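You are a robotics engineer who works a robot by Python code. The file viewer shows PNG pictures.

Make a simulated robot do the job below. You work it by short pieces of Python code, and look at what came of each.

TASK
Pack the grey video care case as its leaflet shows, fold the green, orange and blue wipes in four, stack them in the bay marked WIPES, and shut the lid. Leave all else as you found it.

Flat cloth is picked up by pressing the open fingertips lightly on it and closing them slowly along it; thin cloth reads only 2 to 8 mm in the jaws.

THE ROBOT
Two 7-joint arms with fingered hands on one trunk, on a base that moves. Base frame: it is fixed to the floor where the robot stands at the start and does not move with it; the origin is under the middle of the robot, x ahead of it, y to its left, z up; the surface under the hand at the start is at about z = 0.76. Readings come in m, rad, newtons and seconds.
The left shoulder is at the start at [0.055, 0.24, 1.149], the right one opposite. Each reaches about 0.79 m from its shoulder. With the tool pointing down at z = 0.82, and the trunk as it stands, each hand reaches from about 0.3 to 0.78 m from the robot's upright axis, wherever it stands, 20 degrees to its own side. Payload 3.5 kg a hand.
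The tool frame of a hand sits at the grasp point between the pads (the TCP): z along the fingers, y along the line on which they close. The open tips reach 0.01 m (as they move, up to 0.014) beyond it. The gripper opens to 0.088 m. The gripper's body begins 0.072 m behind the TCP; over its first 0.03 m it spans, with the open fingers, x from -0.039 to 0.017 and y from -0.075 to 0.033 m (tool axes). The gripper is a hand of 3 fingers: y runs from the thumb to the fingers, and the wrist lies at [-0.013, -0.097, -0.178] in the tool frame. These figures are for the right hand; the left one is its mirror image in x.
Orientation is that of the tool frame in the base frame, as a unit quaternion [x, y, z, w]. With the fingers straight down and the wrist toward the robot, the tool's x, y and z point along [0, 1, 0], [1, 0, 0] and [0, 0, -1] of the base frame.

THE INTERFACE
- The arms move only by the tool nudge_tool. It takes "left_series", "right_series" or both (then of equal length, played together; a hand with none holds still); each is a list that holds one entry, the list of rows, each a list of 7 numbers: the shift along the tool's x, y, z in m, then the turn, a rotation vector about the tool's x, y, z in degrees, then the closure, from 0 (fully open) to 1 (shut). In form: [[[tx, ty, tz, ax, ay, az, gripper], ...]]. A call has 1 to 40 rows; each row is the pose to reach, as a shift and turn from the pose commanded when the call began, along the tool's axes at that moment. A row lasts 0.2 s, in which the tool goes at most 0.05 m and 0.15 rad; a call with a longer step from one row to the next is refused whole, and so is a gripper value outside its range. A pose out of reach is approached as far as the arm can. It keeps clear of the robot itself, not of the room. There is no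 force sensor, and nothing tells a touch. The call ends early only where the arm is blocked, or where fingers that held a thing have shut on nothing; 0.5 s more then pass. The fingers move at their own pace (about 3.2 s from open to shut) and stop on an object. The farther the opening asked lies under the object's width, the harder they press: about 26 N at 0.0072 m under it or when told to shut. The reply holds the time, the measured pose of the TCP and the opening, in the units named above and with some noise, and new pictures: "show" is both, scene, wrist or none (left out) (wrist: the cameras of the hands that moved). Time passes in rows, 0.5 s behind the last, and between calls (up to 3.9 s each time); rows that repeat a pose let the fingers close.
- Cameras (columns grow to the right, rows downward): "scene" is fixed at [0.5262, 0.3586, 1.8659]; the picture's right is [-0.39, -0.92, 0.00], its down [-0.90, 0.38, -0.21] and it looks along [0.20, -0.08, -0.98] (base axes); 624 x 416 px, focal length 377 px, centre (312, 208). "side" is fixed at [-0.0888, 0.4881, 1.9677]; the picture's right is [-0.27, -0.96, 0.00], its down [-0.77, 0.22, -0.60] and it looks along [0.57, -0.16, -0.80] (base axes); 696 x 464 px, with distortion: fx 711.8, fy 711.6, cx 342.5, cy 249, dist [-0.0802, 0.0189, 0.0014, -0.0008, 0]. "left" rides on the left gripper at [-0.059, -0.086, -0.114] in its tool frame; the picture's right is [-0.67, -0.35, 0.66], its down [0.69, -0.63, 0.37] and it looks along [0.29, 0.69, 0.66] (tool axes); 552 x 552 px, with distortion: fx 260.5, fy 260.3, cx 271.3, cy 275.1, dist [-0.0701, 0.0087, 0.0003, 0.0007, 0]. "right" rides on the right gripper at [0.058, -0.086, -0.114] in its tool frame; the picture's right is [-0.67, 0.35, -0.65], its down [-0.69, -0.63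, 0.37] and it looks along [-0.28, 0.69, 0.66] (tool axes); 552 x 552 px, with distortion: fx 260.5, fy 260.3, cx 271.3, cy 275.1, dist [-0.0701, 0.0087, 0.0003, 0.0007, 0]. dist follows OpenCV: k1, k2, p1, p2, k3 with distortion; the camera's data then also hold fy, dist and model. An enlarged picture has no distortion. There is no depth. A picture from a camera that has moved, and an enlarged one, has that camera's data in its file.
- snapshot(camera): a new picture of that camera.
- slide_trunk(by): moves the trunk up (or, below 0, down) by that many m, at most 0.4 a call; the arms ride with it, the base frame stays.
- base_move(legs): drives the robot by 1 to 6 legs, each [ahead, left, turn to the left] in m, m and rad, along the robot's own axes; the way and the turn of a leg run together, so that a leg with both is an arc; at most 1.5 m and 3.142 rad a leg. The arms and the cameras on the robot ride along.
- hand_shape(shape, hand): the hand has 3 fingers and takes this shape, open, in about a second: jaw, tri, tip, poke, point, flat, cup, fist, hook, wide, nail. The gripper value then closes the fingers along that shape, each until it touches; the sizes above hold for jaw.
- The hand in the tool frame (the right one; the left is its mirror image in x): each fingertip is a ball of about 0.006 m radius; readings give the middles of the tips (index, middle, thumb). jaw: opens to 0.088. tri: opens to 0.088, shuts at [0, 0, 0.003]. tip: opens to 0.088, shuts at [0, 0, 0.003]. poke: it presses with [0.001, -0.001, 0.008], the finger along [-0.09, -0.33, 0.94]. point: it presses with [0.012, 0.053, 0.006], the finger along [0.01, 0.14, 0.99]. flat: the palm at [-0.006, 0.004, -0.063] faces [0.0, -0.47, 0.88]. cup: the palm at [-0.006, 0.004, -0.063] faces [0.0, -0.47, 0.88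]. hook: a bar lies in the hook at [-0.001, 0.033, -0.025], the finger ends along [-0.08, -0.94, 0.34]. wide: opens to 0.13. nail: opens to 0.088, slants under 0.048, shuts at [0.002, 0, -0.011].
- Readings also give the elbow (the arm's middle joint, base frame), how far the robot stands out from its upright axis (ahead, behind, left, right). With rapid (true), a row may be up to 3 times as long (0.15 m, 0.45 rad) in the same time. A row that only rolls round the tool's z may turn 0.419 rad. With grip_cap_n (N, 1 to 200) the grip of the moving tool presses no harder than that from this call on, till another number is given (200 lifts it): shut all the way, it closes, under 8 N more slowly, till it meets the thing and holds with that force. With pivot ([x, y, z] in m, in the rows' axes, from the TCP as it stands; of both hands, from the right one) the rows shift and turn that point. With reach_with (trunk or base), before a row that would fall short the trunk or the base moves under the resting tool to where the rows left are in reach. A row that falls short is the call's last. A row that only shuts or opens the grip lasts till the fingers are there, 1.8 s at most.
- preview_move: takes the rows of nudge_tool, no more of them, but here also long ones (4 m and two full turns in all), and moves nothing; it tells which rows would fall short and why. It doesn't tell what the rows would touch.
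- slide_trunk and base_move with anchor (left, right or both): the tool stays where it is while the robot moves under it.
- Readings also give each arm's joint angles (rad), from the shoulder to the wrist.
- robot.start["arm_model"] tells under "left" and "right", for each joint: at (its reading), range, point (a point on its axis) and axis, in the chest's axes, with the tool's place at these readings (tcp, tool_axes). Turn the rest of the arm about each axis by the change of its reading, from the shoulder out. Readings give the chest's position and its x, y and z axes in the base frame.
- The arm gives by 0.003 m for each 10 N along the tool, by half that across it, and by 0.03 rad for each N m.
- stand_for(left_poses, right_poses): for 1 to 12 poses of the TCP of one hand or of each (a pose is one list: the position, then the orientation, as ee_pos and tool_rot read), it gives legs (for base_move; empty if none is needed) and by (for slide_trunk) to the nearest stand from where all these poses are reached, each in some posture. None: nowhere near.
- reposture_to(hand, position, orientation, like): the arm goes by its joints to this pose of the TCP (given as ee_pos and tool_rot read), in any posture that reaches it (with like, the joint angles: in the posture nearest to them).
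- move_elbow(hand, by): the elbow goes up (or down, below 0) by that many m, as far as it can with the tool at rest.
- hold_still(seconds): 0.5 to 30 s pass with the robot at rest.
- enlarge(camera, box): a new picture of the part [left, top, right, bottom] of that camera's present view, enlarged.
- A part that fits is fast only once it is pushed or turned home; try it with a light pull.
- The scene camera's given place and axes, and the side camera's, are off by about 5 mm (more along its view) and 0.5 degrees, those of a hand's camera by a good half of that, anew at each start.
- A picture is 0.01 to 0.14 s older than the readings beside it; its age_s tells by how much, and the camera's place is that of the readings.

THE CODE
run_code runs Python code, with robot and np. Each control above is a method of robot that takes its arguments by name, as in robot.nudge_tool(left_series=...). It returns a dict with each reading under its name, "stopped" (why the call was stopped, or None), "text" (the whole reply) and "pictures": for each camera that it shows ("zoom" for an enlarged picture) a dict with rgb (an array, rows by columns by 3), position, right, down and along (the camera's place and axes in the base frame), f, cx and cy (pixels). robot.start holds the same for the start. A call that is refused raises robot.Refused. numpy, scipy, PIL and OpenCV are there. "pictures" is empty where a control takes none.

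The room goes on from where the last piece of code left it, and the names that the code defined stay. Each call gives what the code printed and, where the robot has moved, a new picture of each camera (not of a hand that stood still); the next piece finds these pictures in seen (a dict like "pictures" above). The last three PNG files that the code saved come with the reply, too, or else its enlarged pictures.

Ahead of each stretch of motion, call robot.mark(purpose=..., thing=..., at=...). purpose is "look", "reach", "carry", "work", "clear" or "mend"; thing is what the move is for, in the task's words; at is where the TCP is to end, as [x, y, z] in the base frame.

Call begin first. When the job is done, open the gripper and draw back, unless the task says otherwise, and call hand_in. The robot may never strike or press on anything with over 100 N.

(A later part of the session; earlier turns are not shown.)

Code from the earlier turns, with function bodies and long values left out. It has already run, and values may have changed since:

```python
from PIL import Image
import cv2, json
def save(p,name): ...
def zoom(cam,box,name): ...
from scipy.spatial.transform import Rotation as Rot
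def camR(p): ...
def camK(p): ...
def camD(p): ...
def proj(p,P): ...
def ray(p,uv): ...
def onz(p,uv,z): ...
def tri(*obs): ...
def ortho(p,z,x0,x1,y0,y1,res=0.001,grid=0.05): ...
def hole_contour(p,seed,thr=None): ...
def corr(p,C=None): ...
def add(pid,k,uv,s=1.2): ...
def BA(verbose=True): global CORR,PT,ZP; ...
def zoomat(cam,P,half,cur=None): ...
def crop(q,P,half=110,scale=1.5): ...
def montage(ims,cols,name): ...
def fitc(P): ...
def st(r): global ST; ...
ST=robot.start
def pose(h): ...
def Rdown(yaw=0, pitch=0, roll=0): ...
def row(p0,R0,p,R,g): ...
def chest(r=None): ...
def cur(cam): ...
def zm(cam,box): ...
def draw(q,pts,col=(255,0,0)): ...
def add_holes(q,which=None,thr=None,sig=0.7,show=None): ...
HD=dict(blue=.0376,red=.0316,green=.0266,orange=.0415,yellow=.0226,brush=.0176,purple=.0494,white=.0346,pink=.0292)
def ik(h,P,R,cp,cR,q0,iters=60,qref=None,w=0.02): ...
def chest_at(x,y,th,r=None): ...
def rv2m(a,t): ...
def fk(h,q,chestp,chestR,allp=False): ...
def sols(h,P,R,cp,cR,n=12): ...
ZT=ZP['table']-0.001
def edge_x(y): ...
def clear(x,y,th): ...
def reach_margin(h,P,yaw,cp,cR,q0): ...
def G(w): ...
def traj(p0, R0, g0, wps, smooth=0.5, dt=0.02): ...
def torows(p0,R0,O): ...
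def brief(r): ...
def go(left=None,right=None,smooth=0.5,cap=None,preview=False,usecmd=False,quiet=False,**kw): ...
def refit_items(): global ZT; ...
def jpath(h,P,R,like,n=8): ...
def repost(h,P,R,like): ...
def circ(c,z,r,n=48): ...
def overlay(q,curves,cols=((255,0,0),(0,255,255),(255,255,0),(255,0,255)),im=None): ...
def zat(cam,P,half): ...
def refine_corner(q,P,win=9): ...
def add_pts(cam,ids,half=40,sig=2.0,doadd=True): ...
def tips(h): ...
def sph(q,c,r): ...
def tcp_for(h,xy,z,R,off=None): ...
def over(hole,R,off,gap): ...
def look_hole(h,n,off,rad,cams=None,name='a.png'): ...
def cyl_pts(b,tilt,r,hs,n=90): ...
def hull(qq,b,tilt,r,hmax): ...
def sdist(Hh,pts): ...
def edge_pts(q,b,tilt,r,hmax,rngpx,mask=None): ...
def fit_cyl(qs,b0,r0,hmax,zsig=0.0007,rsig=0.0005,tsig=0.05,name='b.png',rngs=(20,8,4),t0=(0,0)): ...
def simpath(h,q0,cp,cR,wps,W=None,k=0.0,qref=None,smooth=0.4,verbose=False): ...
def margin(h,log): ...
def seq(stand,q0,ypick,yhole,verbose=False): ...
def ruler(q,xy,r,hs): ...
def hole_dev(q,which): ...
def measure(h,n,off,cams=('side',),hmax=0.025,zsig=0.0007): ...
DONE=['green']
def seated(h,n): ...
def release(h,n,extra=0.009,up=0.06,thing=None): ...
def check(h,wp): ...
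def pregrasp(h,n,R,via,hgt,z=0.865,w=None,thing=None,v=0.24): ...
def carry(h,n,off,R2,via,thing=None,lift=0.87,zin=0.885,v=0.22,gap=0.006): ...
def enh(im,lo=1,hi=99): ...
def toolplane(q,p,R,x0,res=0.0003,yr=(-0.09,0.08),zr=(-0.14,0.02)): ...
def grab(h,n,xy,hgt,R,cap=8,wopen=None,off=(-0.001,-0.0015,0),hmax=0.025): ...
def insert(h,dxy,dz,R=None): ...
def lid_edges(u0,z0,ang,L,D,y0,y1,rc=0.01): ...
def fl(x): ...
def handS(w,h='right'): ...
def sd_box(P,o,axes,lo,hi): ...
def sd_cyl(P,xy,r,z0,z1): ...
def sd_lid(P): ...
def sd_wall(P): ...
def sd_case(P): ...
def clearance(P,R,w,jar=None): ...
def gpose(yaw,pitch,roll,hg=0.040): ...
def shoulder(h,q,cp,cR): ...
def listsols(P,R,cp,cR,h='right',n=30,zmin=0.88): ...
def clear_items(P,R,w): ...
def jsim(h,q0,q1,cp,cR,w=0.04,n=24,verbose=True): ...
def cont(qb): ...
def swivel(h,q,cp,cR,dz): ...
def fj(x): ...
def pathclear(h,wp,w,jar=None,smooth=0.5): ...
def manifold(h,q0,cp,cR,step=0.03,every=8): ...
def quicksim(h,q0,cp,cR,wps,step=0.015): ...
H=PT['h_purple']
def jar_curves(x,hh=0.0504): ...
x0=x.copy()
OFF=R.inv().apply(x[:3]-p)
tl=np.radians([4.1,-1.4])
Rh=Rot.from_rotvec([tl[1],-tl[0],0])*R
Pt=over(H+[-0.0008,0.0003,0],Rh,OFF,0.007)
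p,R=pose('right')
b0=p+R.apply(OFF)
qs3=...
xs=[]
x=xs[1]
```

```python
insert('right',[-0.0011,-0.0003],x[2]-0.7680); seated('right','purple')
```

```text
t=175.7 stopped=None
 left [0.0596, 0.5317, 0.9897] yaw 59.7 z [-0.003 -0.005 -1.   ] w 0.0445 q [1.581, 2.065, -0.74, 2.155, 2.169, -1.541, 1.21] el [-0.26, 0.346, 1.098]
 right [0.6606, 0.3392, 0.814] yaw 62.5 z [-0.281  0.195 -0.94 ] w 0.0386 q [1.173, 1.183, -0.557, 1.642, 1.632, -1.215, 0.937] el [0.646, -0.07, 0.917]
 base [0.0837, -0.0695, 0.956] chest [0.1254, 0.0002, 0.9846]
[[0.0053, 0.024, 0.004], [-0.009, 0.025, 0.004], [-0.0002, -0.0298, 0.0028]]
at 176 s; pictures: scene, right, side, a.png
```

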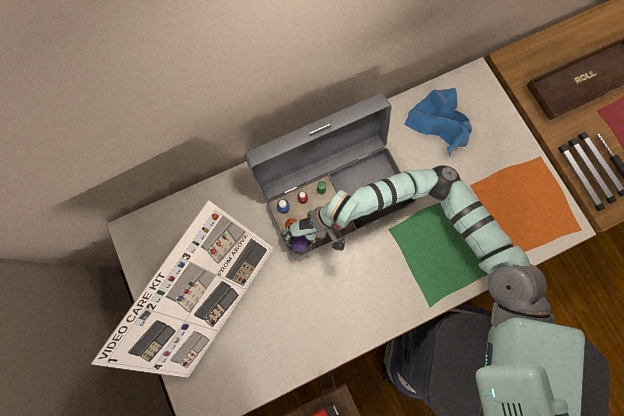

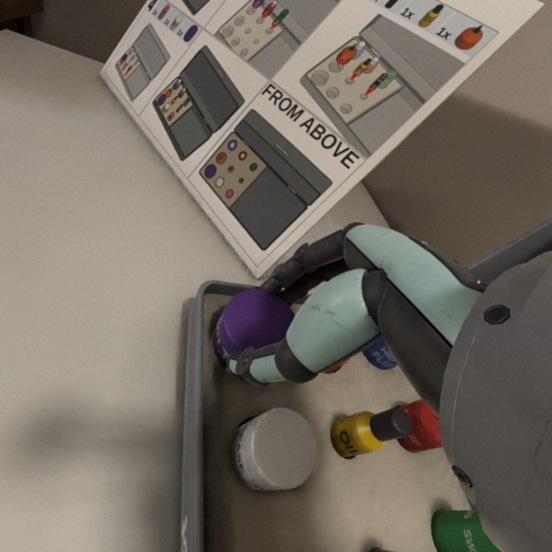

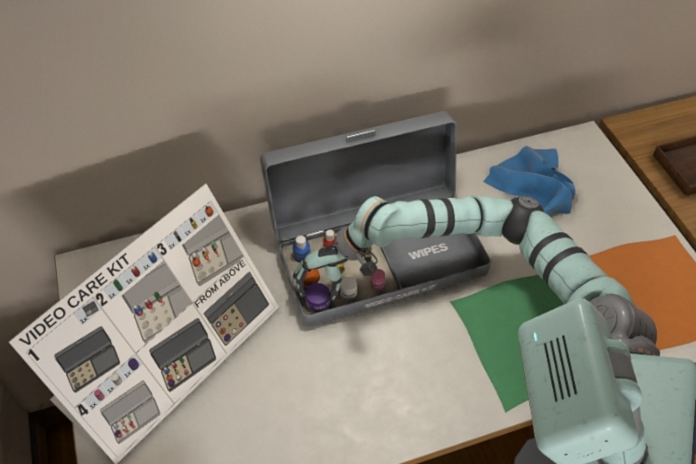

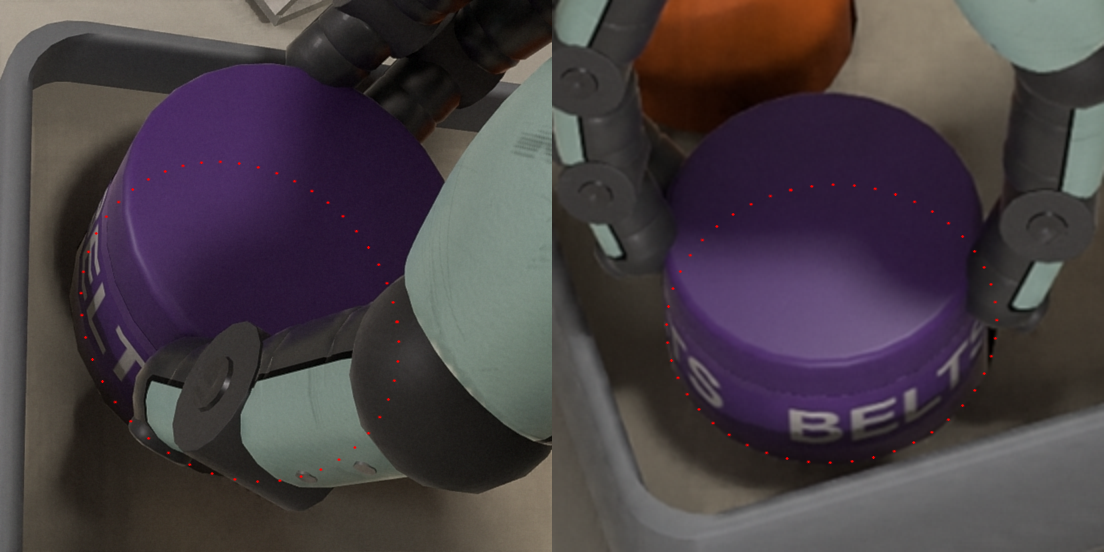

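```python
ST3=(0.0,-0.17,0.0); bx,by,bt=ST['robot x, y, heading']
def twist(frm,to):
    dth=to[2]-frm[2]; dw=np.array([to[0]-frm[0],to[1]-frm[1]]); m=frm[2]+dth/2; s=1 if abs(dth)<1e-3 else np.sin(dth/2)/(dth/2)
    return [float(dw@[np.cos(m),np.sin(m)]/s),float(dw@[-np.sin(m),np.cos(m)]/s),float(dth)]
def arc(frm,leg,n=12):
    x=np.array(frm,float); out=[x.copy()]
    for i in range(n*10):
        th=x[2]+leg[2]/(n*20); x=x+np.array([leg[0]*np.cos(th)-leg[1]*np.sin(th),leg[0]*np.sin(th)+leg[1]*np.cos(th),leg[2]])/(n*10)
        if i%10==9: out.append(x.copy())
    return out
leg=twist((bx,by,bt),ST3); print(leg,[round(clear(*a),3) for a in arc((bx,by,bt),leg)])
def rel2w(P,b): return np.r_[Rot.from_euler('z',b[2]).apply([P[0],P[1],0])[:2]+b[:2],P[2]]
cp,cR=chest(); cp3,cR3=chest_at(*ST3); p,R=pose('right'); b=np.array([bx,by,bt])
for Prel in ([0.54,-0.12,0.93],[0.52,-0.03,0.93]):
    Pw=rel2w(Prel,b); q,e,l=simpath('right',ST['right_joint angles'],cp,cR,[(p+[0,0,0.05],R,0,0.2),(Pw,Rdown(np.degrees(bt)+3),0,0.2)]); print(Pw,q.round(2),e,margin('right',l),l[-1][1])
    for P in ([0.49,-0.16,0.772],[0.50,-0.44,0.772]):
        q,e,l=simpath('right',q,cp3,cR3,[(P,Rdown(3),0,0.2)]); print('   ',q.round(2),round(e,4),margin('right',l),l[-1][1])
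q=ST['left_joint angles']
for P in ([0.477,0.06,0.772],[0.50,-0.22,0.772],[0.73,0.08,0.79]):
    q,e,l=simpath('left',q,cp3,cR3,[(P,Rdown(3),0,0.2)]); print(' L ',q.round(2),round(e,4),margin('left',l),l[-1][1])
```

```text
[-0.12526503283773988, -0.0527179985686124, -0.956] [np.float64(0.012), np.float64(0.009), np.float64(0.009), np.float64(0.011), np.float64(0.016), np.float64(0.023), np.float64(0.032), np.float64(0.043), np.float64(0.056), np.float64(0.068), np.float64(0.081), np.float64(0.096), np.float64(0.106)]
[0.4932 0.3024 0.93  ] [ 1.83  1.15 -0.94  2.12  1.9  -2.02  1.96] 7.521768333398732e-11 (0.39, 4) [0.6366 0.0057 1.0351]
    [ 1.72  0.67 -1.28  2.12  1.52 -2.09  2.43] 0.0 (0.32, 4) [ 0.4358 -0.4619  0.9513]
    [ 1.23  1.69 -1.    2.38  1.26 -1.22  1.57] 0.0 (0.1, 4) [ 0.2396 -0.6832  1.0183]
[0.4081 0.338  0.93  ] [ 2.01  0.9  -1.1   2.05  1.94 -2.1   2.22] 6.003383637767317e-11 (0.45, 4) [0.595  0.0813 1.0588]
    [ 1.75  0.68 -1.31  2.12  1.52 -2.06  2.44] 0.0 (0.38, 4) [ 0.4367 -0.4616  0.9594]
    [ 1.29  1.69 -1.07  2.38  1.25 -1.2   1.58] 0.0 (0.1, 4) [ 0.2403 -0.6824  1.0225]
 L  [ 1.3   1.49 -1.02  2.49  1.32 -1.63  1.98] 0.0012 (0.02, 4) [0.2839 0.336  0.9867]
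 L  [ 1.77  0.47 -1.29  1.92  1.59 -2.19  2.56] 0.0 (0.03, 4) [0.4416 0.0722 0.9484]
 L  [ 1.5   0.99 -0.92  1.36  1.37 -1.41  1.17] 0.0 (0.47, 7) [0.3888 0.2374 0.9419]
at 176 s; pictures: none, as the robot has not moved
```

```python
release('right','purple',extra=0.003,up=0.045,thing='purple jar'); DONE.append('purple')
robot.mark(purpose='reach',thing='green wipe',at=[0.49,-0.16,0.772])
r=robot.slide_trunk(by=0.07); st({**ST,**r}); brief(ST); print(r['stopped'])
ST3=(0.03,-0.17,0.0); b=tuple(ST['robot x, y, heading']); mid=(b[0]-0.025,b[1]-0.02,b[2]-0.15)
legs=[twist(b,mid),twist(mid,ST3)]; print(legs)
cs=[]
for a in arc(b,legs[0])+arc(mid,legs[1]):
    c2,R2_=chest_at(*a); p,r_=fk('right',ST['right_joint angles'],c2,R2_); cs.append((clear(*a),clearance(p,Rot.from_matrix(r_),0.05)['lid']))
print(np.min(cs,0))
montage([zat('side',[0.72,0.27,0.81],70)['rgb'],zat('scene',[0.72,0.27,0.81],50)['rgb']],2,'a.png')
```

```text
t=179.6 stopped=None
 left [0.0603, 0.5327, 1.0583] yaw 59.8 z [ 0.    -0.006 -1.   ] w 0.0445 q [1.04, 1.854, -0.333, 2.056, 2.068, -1.604, 1.255] el [-0.26, 0.356, 1.158]
 right [0.6607, 0.3396, 0.9273] yaw 62.5 z [-0.278  0.191 -0.941] w 0.0515 q [1.229, 1.091, -0.646, 1.456, 1.7, -1.258, 0.86] el [0.625, -0.064, 1.022]
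 base [0.0836, -0.0696, 0.956] chest [0.1049, -0.0287, 1.0668]
None
[[-0.031366412805838344, 0.00656294040313425, -0.15000000000000002], [-0.059435873442431564, -0.06447377149550694, -0.8059999999999999]]
[ 0.012 61.2  ]
at 180 s; pictures: scene, right, left, side, a.png
```

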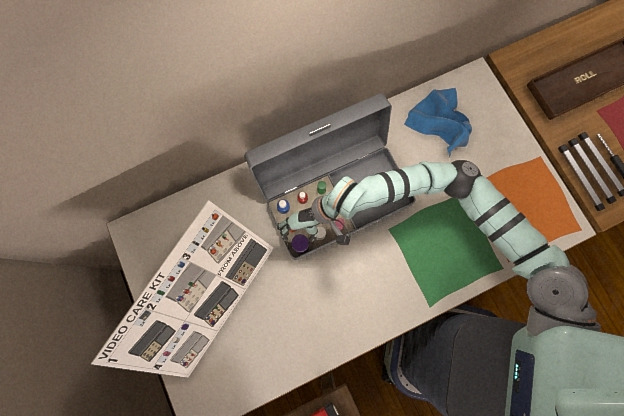

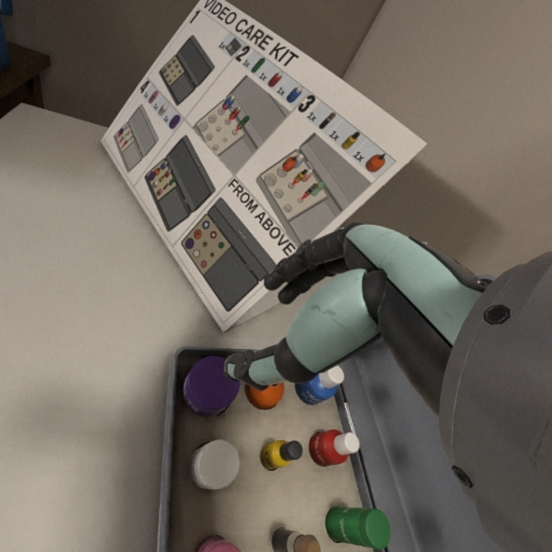

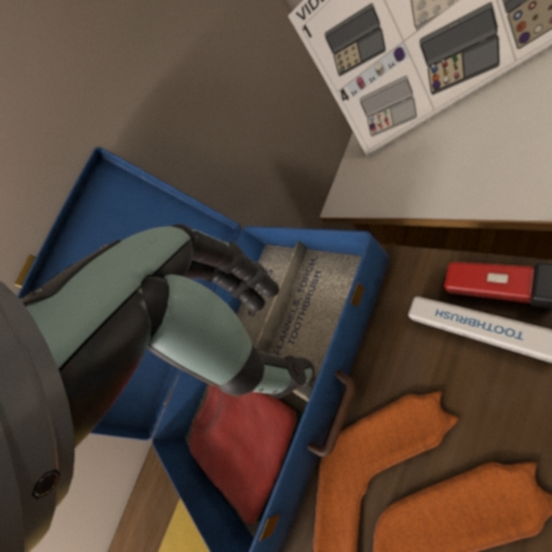

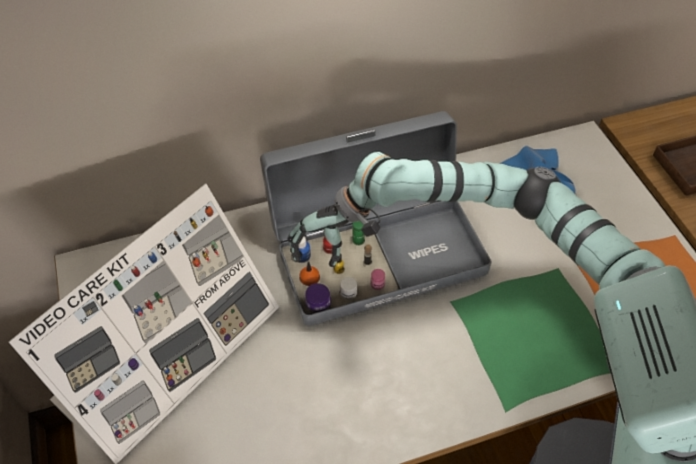

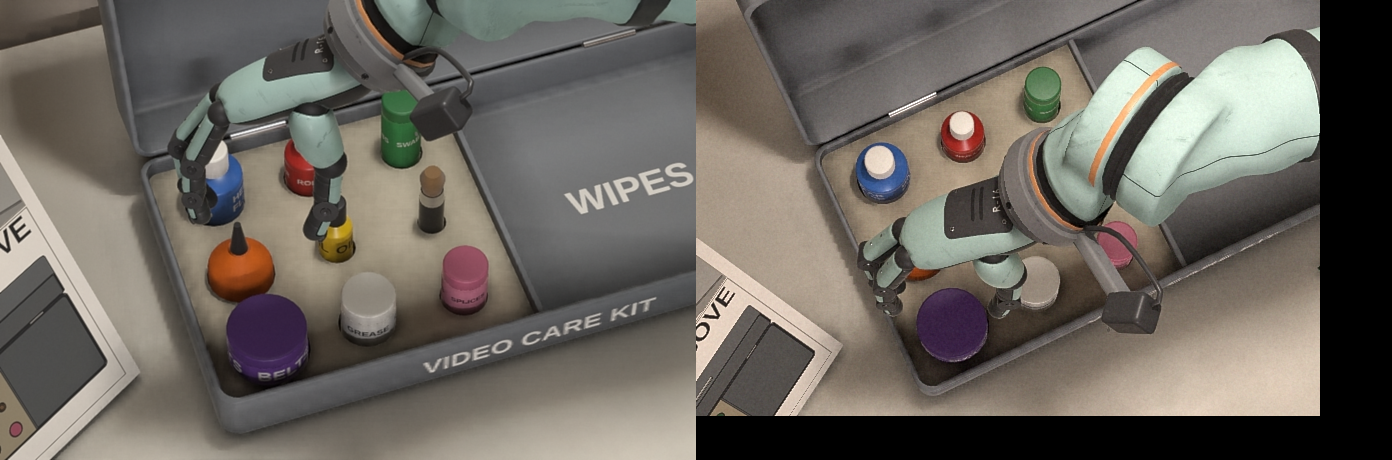

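```python
r=robot.base_move(legs=legs); st({**ST,**r}); brief(ST); print(r['stopped'])
def topview(z=None,x0=0.30,x1=0.84,y0=-0.50,y1=0.22,res=0.0007,cam='scene',name='a.png',grid=0.05,marks=()):
    z=z or ZT+0.002; p=cur(cam); U=proj(corr(p),np.array([[x,y,z] for x in (x0,x1) for y in (y0,y1)])); h,w=p['rgb'].shape[:2]
    box=[max(0,U[:,0].min()),max(0,U[:,1].min()),min(w,U[:,0].max()),min(h,U[:,1].max())]; q=zm(cam,box)
    im=ortho(corr(q),z,x0,x1,y0,y1,res,grid)
    for m in marks: cv2.drawMarker(im,(int((y1-m[1])/res),int((x1-m[0])/res)),(255,255,255),cv2.MARKER_CROSS,9,1)
    if name: Image.fromarray(im).save(name)
    return im
topview()
```

```text
t=182.8 stopped=None
 left [0.5047, 0.193, 1.0587] yaw 4.9 z [-0.004 -0.004 -1.   ] w 0.0445 q [1.044, 1.854, -0.333, 2.056, 2.072, -1.609, 1.257] el [0.176, 0.353, 1.158]
 right [0.6926, -0.4089, 0.929] yaw 7.8 z [-0.     0.337 -0.942] w 0.0515 q [1.229, 1.094, -0.644, 1.459, 1.702, -1.258, 0.862] el [0.341, -0.613, 1.022]
 base [0.0238, -0.1672, -0.002] chest [0.0718, -0.1665, 1.0668]
None
at 183 s; pictures: scene, right, left, side, a.png
```

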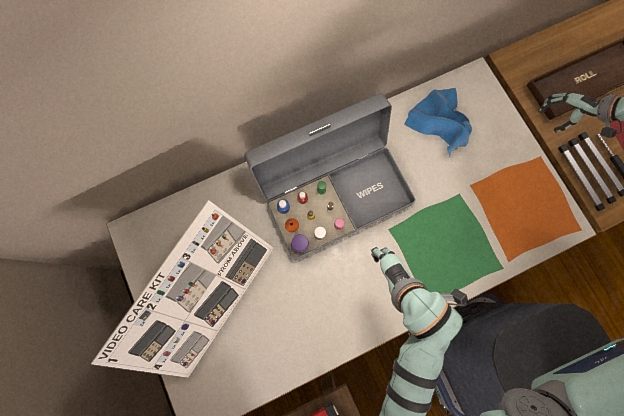

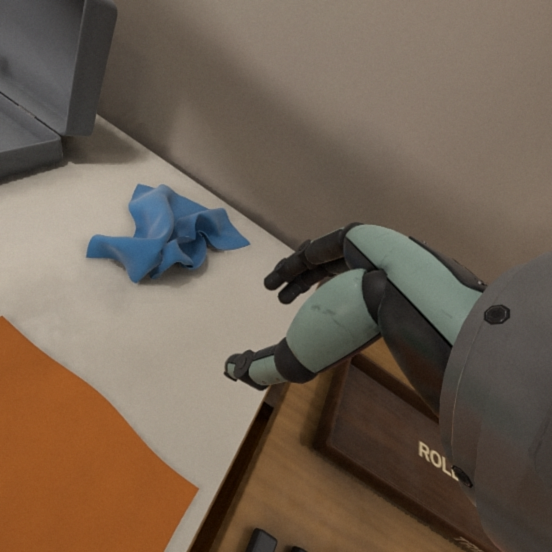

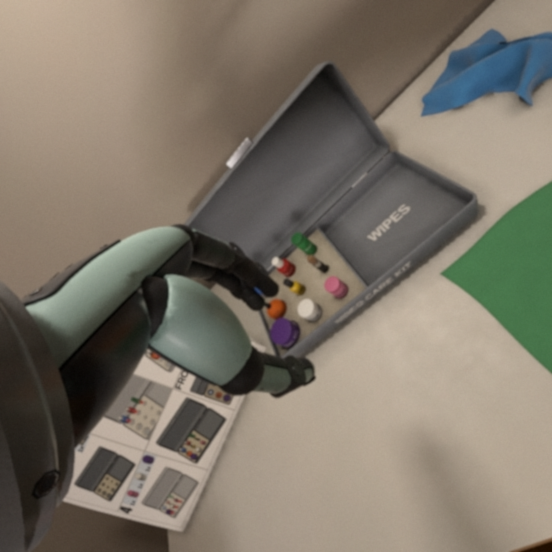

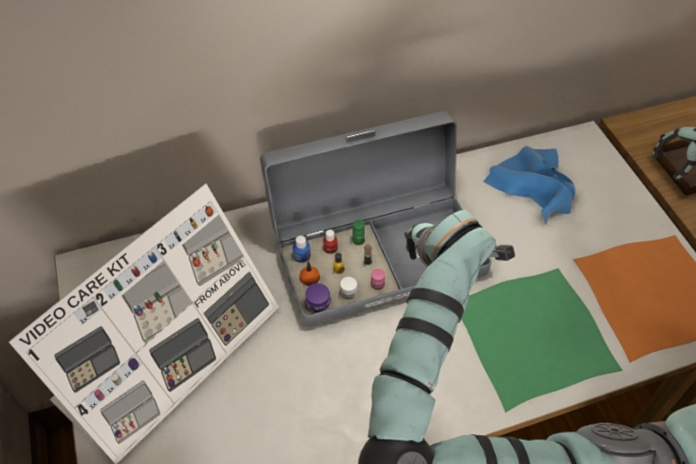

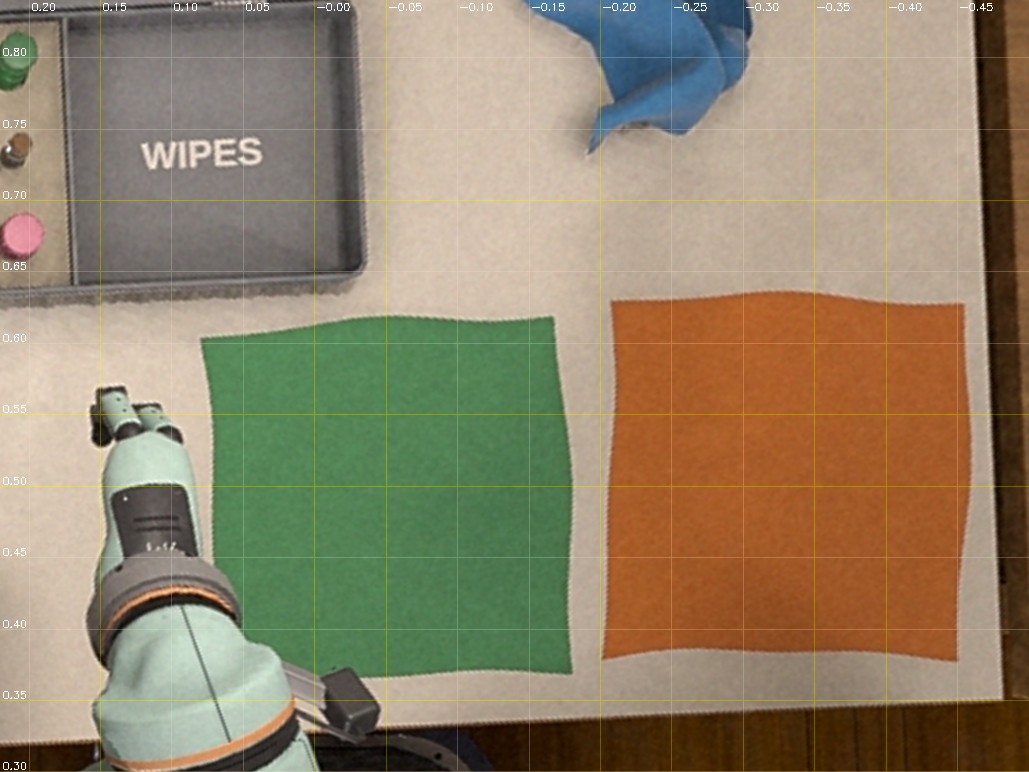

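```python
YG=3.3; RG=Rdown(YG); PL=np.array([0.479,0.054,0.7735]); PR=np.array([0.4915,-0.161,0.7735])
wl=[(PL+[0.003,0.02,0.08],RG,G(0.05),('t',1.6)),(PL+[0,0,0.02],RG,None,('t',0.5))]
wr=[(PR+[0.01,-0.02,0.07],RG,G(0.05),('t',1.6)),(PR+[0,0,0.02],RG,None,('t',0.5))]
check('left',wl+[(PL,RG,0,0)]); check('right',wr+[(PR,RG,0,0)]); r=go(left=wl,right=wr,preview=True)
if 'every row' in r['text']:
    go(left=wl,right=wr,cap=200)
    ims=[]
    for h in ('left','right'):
        q=zat(h,pose(h)[0]-[0,0,0.01],110); ims.append(q['rgb'])
    montage(ims,2,'a.png')
```

```text
sim [ 0.77  1.18 -0.81  2.34  1.03 -1.69  1.84] err 0.0 (0.1, 4) elbow zmin 0.959
sim [ 1.34  0.55 -1.29  2.    1.19 -2.    2.26] err 0.0 (0.42, 4) elbow zmin 0.955
13 rows: every row is in reach
left fingertips at the last pose, as now bent (base frame): [[0.507, 0.051, 0.79], [0.506, 0.064, 0.789], [0.45, 0.052, 0.79]]
right fingertips at the last pose, as now bent (base frame): [[0.522, -0.155, 0.79], [0.522, -0.169, 0.791], [0.459, -0.163, 0.791]]
t=186.6 stopped=None
 left [0.4784, 0.054, 0.7937] yaw 3.2 z [ 0.    -0.003 -1.   ] w 0.0491 q [0.812, 1.222, -0.794, 2.386, 1.115, -1.728, 1.873] el [0.262, 0.324, 0.975]
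 right [0.4912, -0.162, 0.7937] yaw 3.4 z [-0.006 -0.    -1.   ] w 0.0515 q [1.386, 0.571, -1.264, 2.039, 1.274, -2.044, 2.297] el [0.408, -0.468, 0.97]
 base [0.0238, -0.1672, 0.0] chest [0.0713, -0.1667, 1.0668]
at 187 s; pictures: scene, right, left, side, a.png
```

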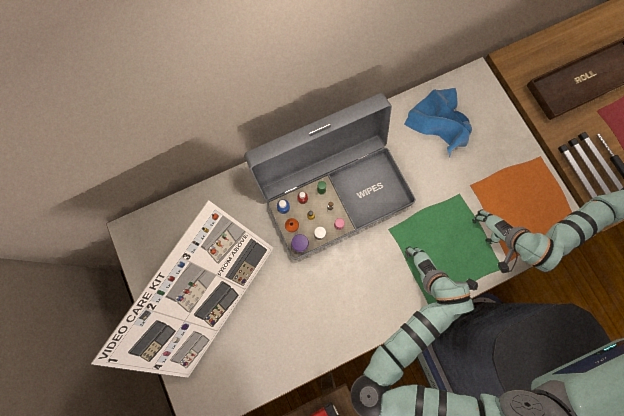

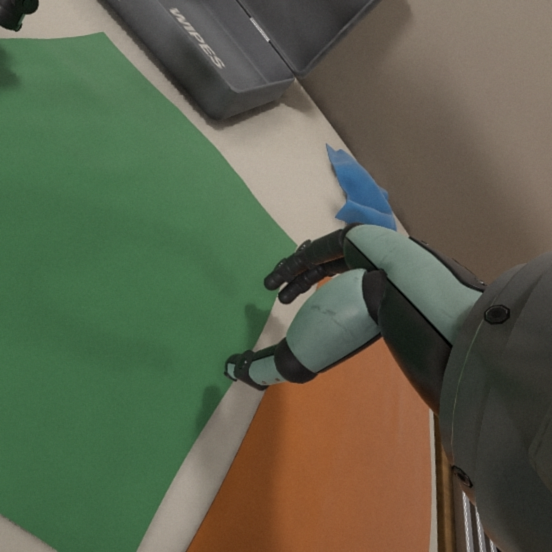

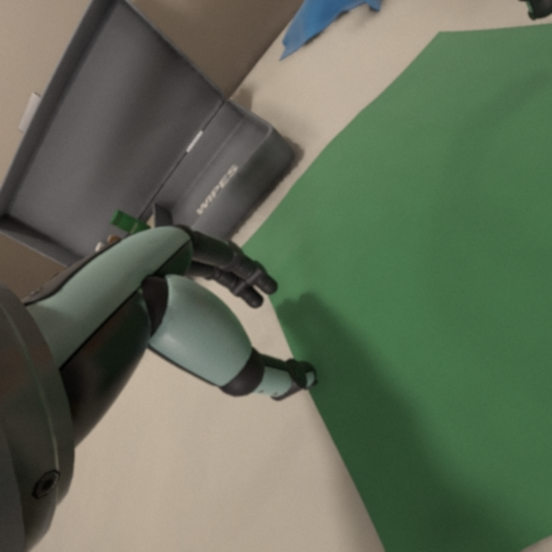

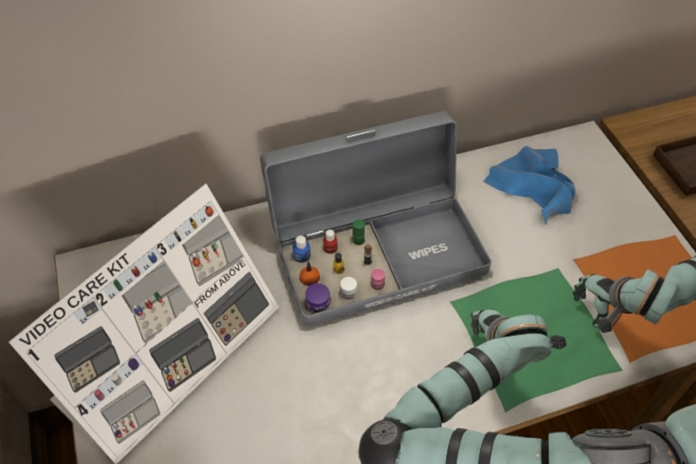

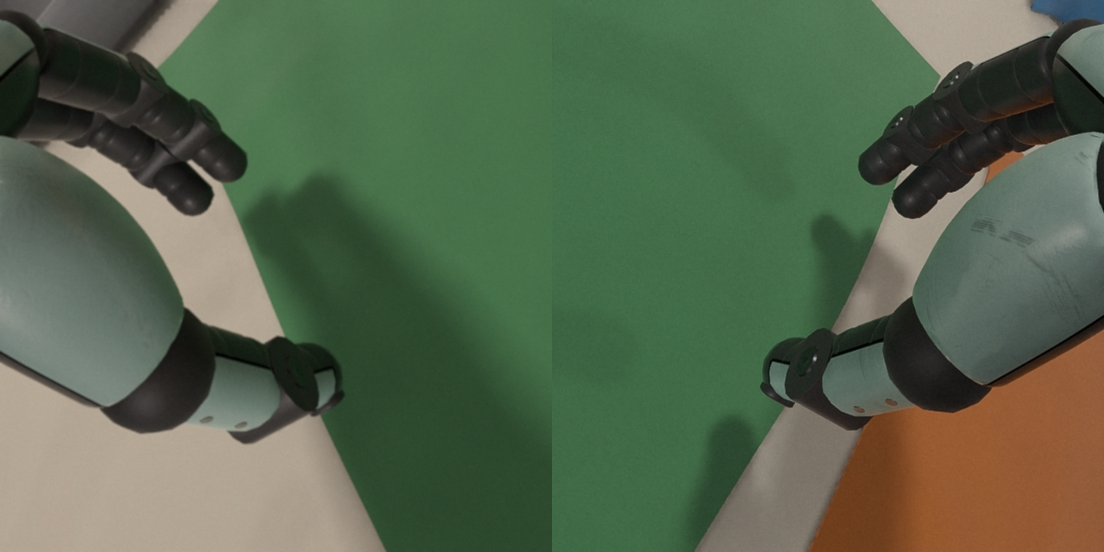

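```python
pl,_=pose('left'); pr,_=pose('right')
robot.mark(purpose='work',thing='green wipe',at=[0.4915,-0.161,0.772])
go(left=[([pl[0],pl[1],0.7715],None,None,0.025)],right=[([pr[0],pr[1],0.7715],None,None,0.025)],smooth=0.3)
print(ST['left_fingertips'],ST['right_fingertips'])
def handzoom(name='a.png',half=100,hands=('left','right')):
    montage([zat(h,pose(h)[0]-[0,0,0.005],half)['rgb'] for h in hands],2,name)
handzoom()
```

```text
t=188.2 stopped=None
 left [0.4789, 0.0543, 0.7713] yaw 3.2 z [ 0.    -0.003 -1.   ] w 0.0491 q [0.768, 1.19, -0.819, 2.351, 1.025, -1.682, 1.847] el [0.257, 0.322, 0.961]
 right [0.4913, -0.1615, 0.7717] yaw 3.4 z [-0.006 -0.    -1.   ] w 0.0515 q [1.344, 0.555, -1.29, 2.007, 1.194, -1.997, 2.271] el [0.402, -0.468, 0.957]
 base [0.0238, -0.1672, 0.0] chest [0.0711, -0.1667, 1.0669]
[[-0.0045, 0.0304, 0.0029], [0.0089, 0.0313, 0.0031], [-0.0002, -0.0306, 0.0029]] [[0.0047, 0.0313, 0.0041], [-0.0089, 0.0304, 0.0033], [0.0002, -0.0323, 0.0031]]
at 188 s; pictures: scene, right, left, side, a.png
```

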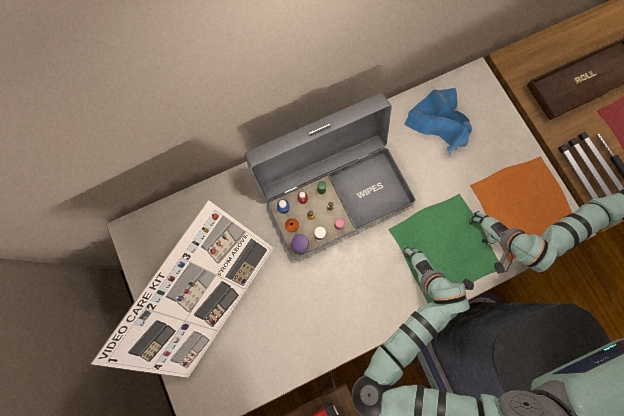

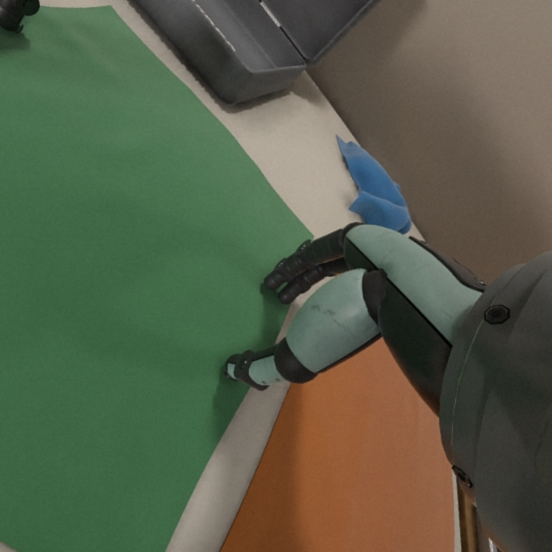

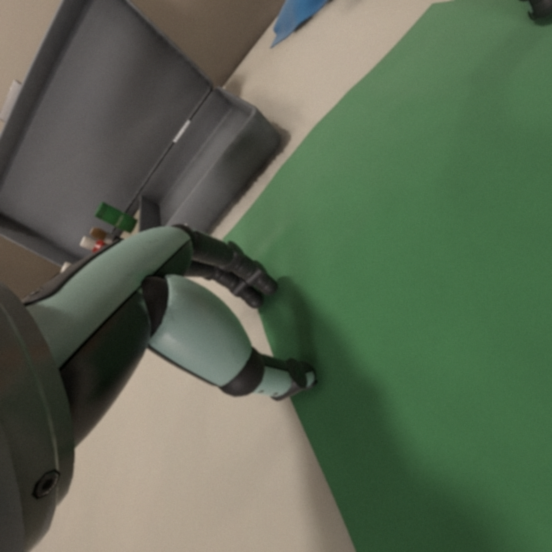

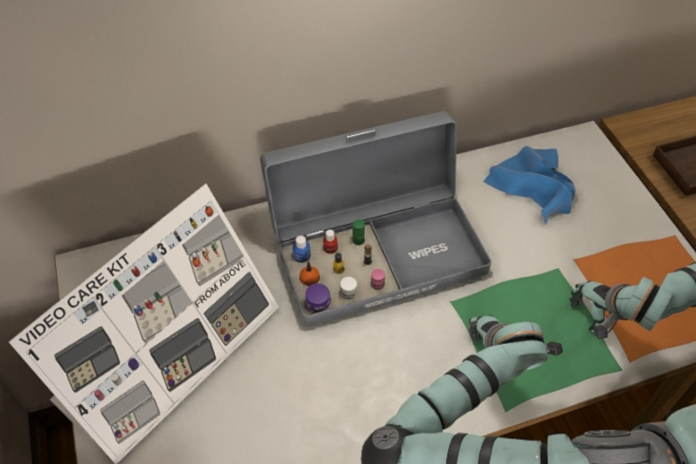

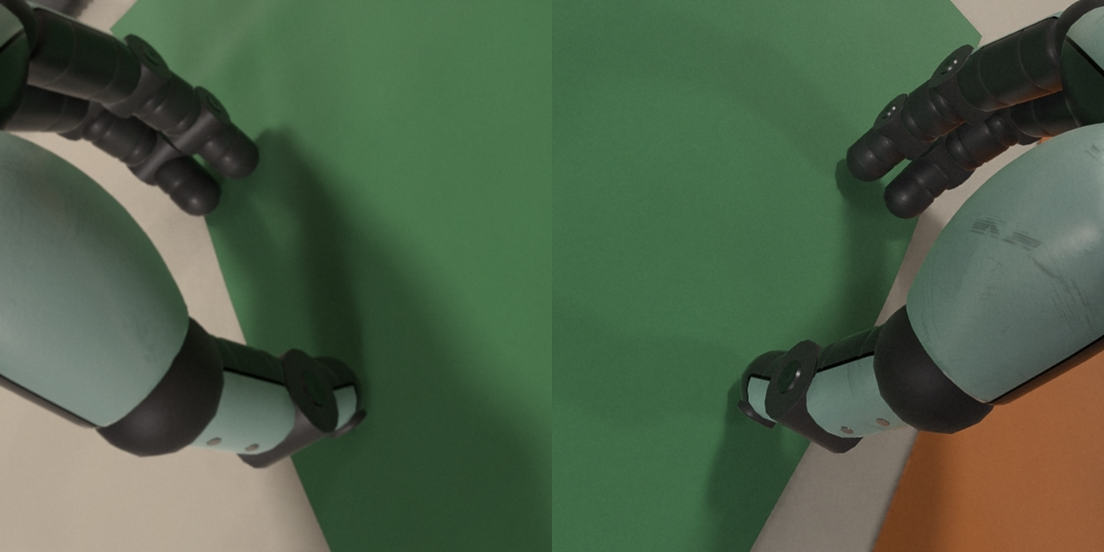

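```python
qa_=zm('right',[0,0,92,92]); qb_=zm('left',[460,0,552,92])
montage([overlay(qa_,[sph(qa_,t,0.006) for t in tips('left')]),overlay(qb_,[sph(qb_,t,0.006) for t in tips('right')])],2,'a.png')
qc=crop(zat('side',tips('right')[0],35),tips('right').mean(0),140,2); qd=crop(zat('scene',tips('right')[0],35),tips('right').mean(0),93,3)
montage([overlay(q,[sph(q,t,0.006) for t in tips('right')]) for q in (qc,qd)],2,'b.png')
```

```text
at 188 s; pictures: a.png, b.png
```

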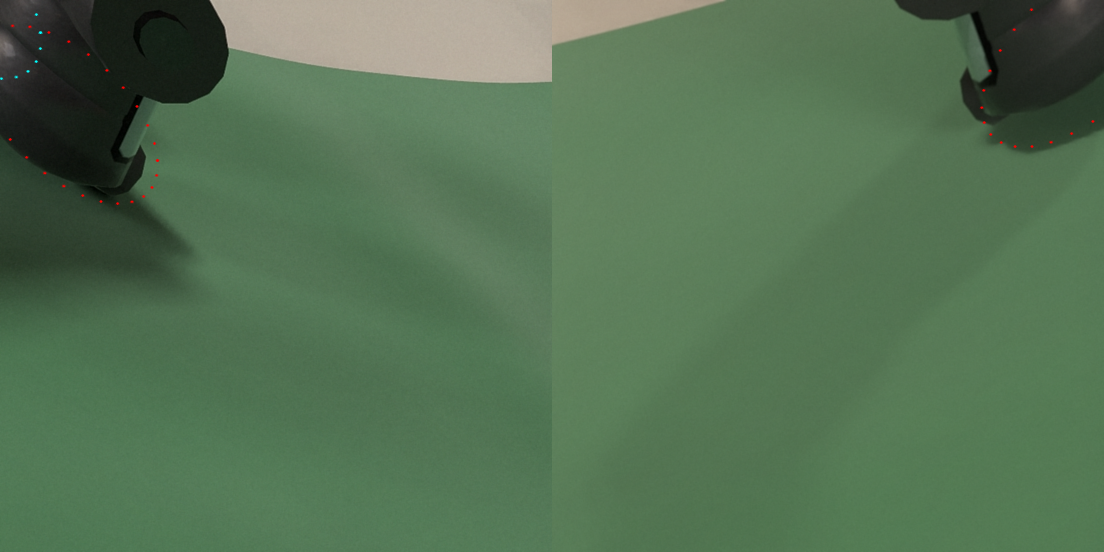

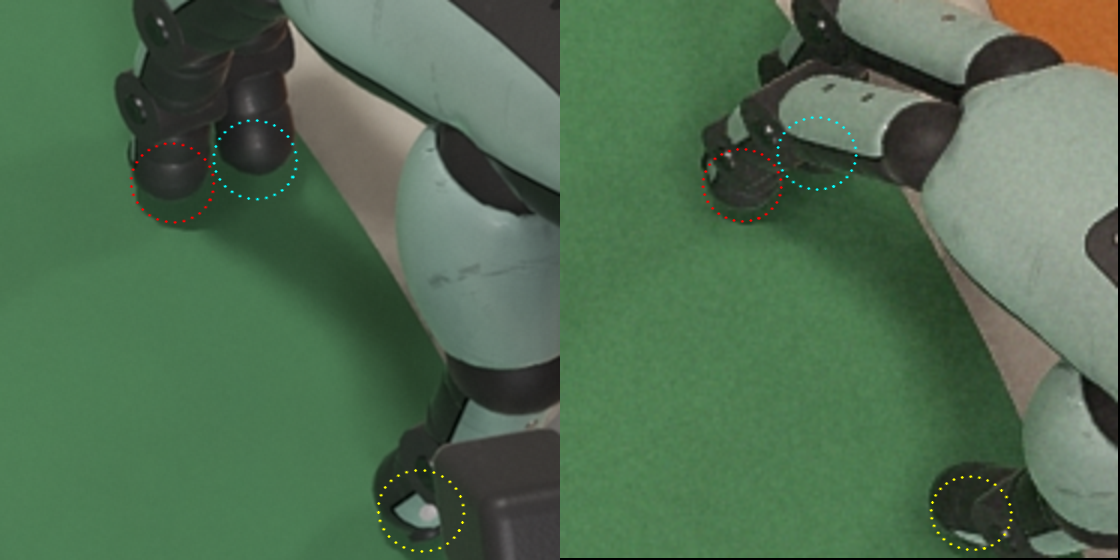

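```python
pl,_=pose('left'); pr,_=pose('right')
go(left=[(pl-[0,0,0.003],None,None,('t',0.2))],right=[(pr-[0,0,0.0033],None,None,('t',0.2))],smooth=0.0)
print(ST['left_fingertips'],ST['right_fingertips']); handzoom()
montage([zm('right',[0,0,92,92])['rgb'],zm('left',[460,0,552,92])['rgb']],2,'b.png')
```

```text
t=188.6 stopped=None
 left [0.4788, 0.0542, 0.7707] yaw 3.2 z [ 0.003 -0.003 -1.   ] w 0.0491 q [0.764, 1.189, -0.82, 2.351, 1.016, -1.681, 1.847] el [0.257, 0.322, 0.96]
 right [0.4907, -0.1614, 0.7698] yaw 3.4 z [-0.003 -0.    -1.   ] w 0.0515 q [1.34, 0.553, -1.293, 2.005, 1.185, -1.993, 2.269] el [0.402, -0.468, 0.955]
 base [0.0238, -0.1672, 0.0] chest [0.0707, -0.1669, 1.067]
[[-0.0045, 0.0304, 0.0029], [0.0089, 0.0313, 0.0031], [-0.0002, -0.0306, 0.0029]] [[0.0047, 0.0313, 0.0041], [-0.0089, 0.0304, 0.0033], [0.0002, -0.0323, 0.0031]]
at 189 s; pictures: scene, side, a.png, b.png
```

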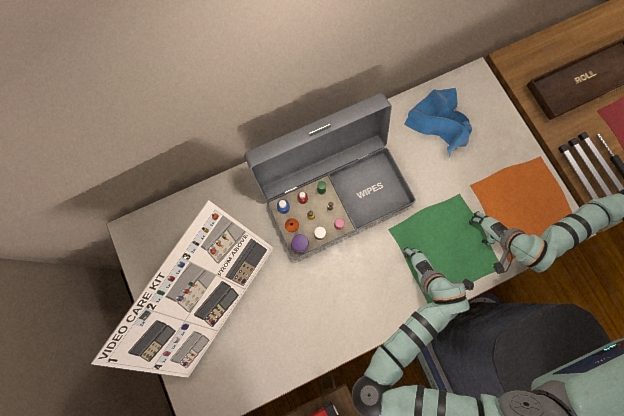

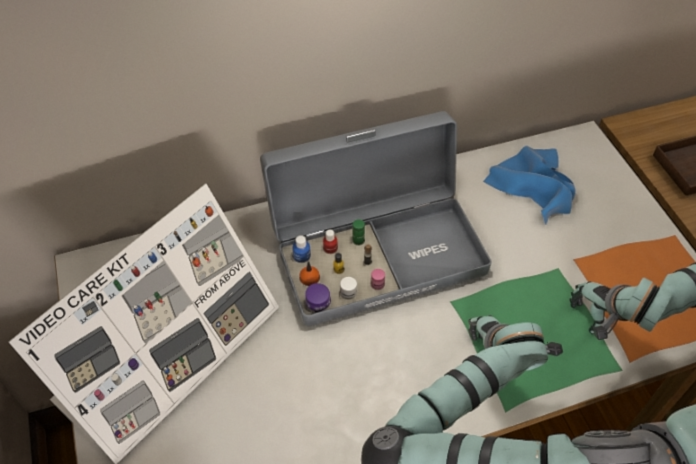

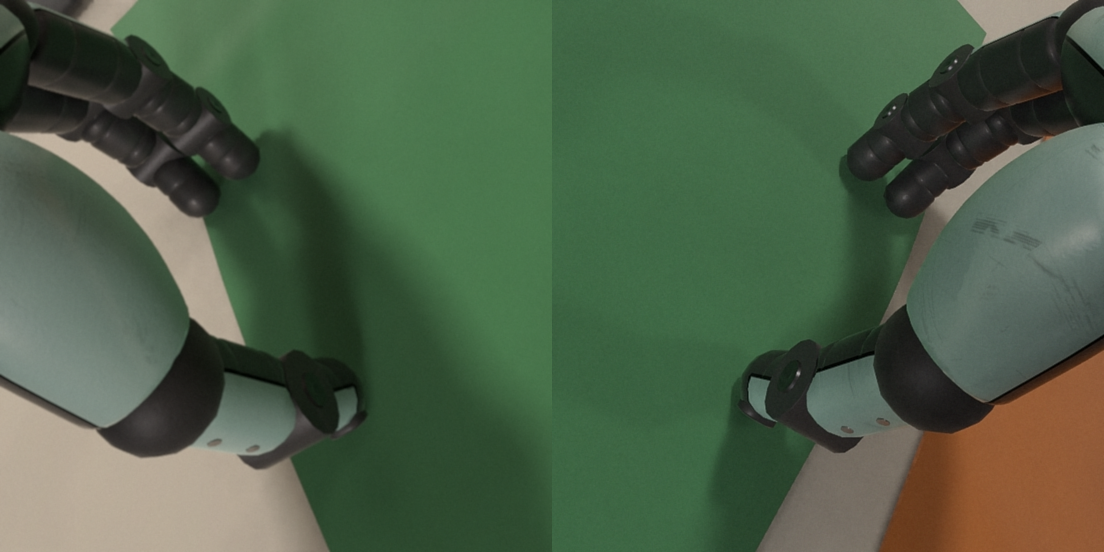

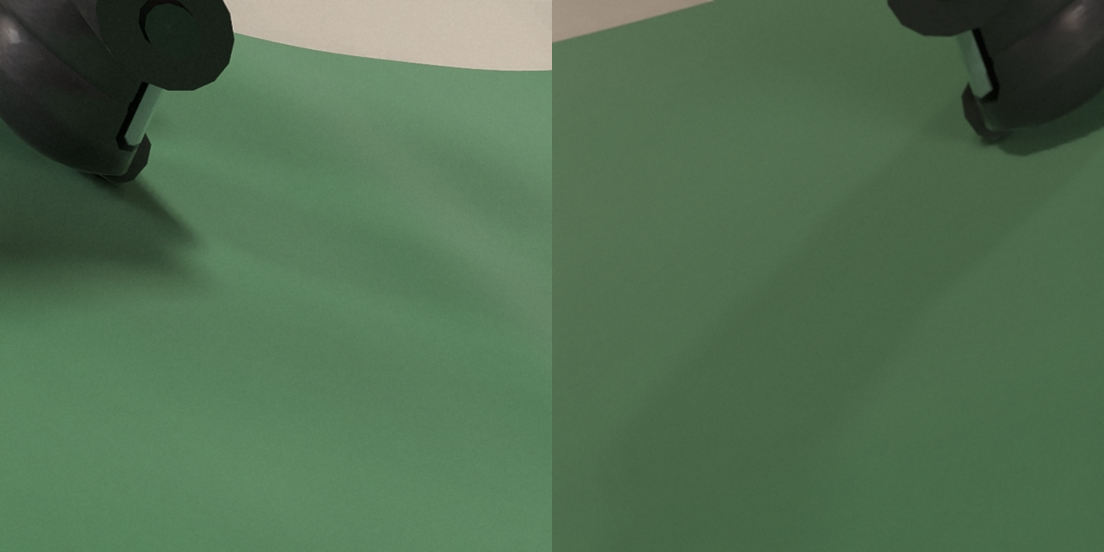

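```python
go(left=[(None,None,1.0,('t',2.4)),(None,None,1.0,('t',0.6))],right=[(None,None,1.0,('t',2.4)),(None,None,1.0,('t',0.6))],smooth=0.0,usecmd=True)
print(ST['left_fingertips'],ST['right_fingertips']); handzoom(); topview(name='b.png',y0=-0.3,y1=0.15,x1=0.68)
```

```text
t=193.4 stopped=None
 left [0.4784, 0.0534, 0.7698] yaw 3.2 z [ 0.    -0.006 -1.   ] w 0.0062 q [0.764, 1.185, -0.822, 2.347, 1.016, -1.681, 1.845] el [0.257, 0.321, 0.959]
 right [0.4905, -0.1613, 0.7699] yaw 3.4 z [-0.003 -0.    -1.   ] w 0.0039 q [1.34, 0.553, -1.293, 2.004, 1.185, -1.993, 2.267] el [0.402, -0.467, 0.955]
 base [0.0238, -0.1672, 0.0] chest [0.0701, -0.1668, 1.067]
[[-0.0036, 0.0077, 0.0019], [0.0085, 0.0058, 0.0008], [-0.0012, -0.0031, 0.0003]] [[0.0077, 0.0059, 0.0022], [-0.0105, 0.0112, 0.0034], [-0.0035, 0.0043, -0.0016]]
at 193 s; pictures: scene, right, left, side, a.png, b.png
```

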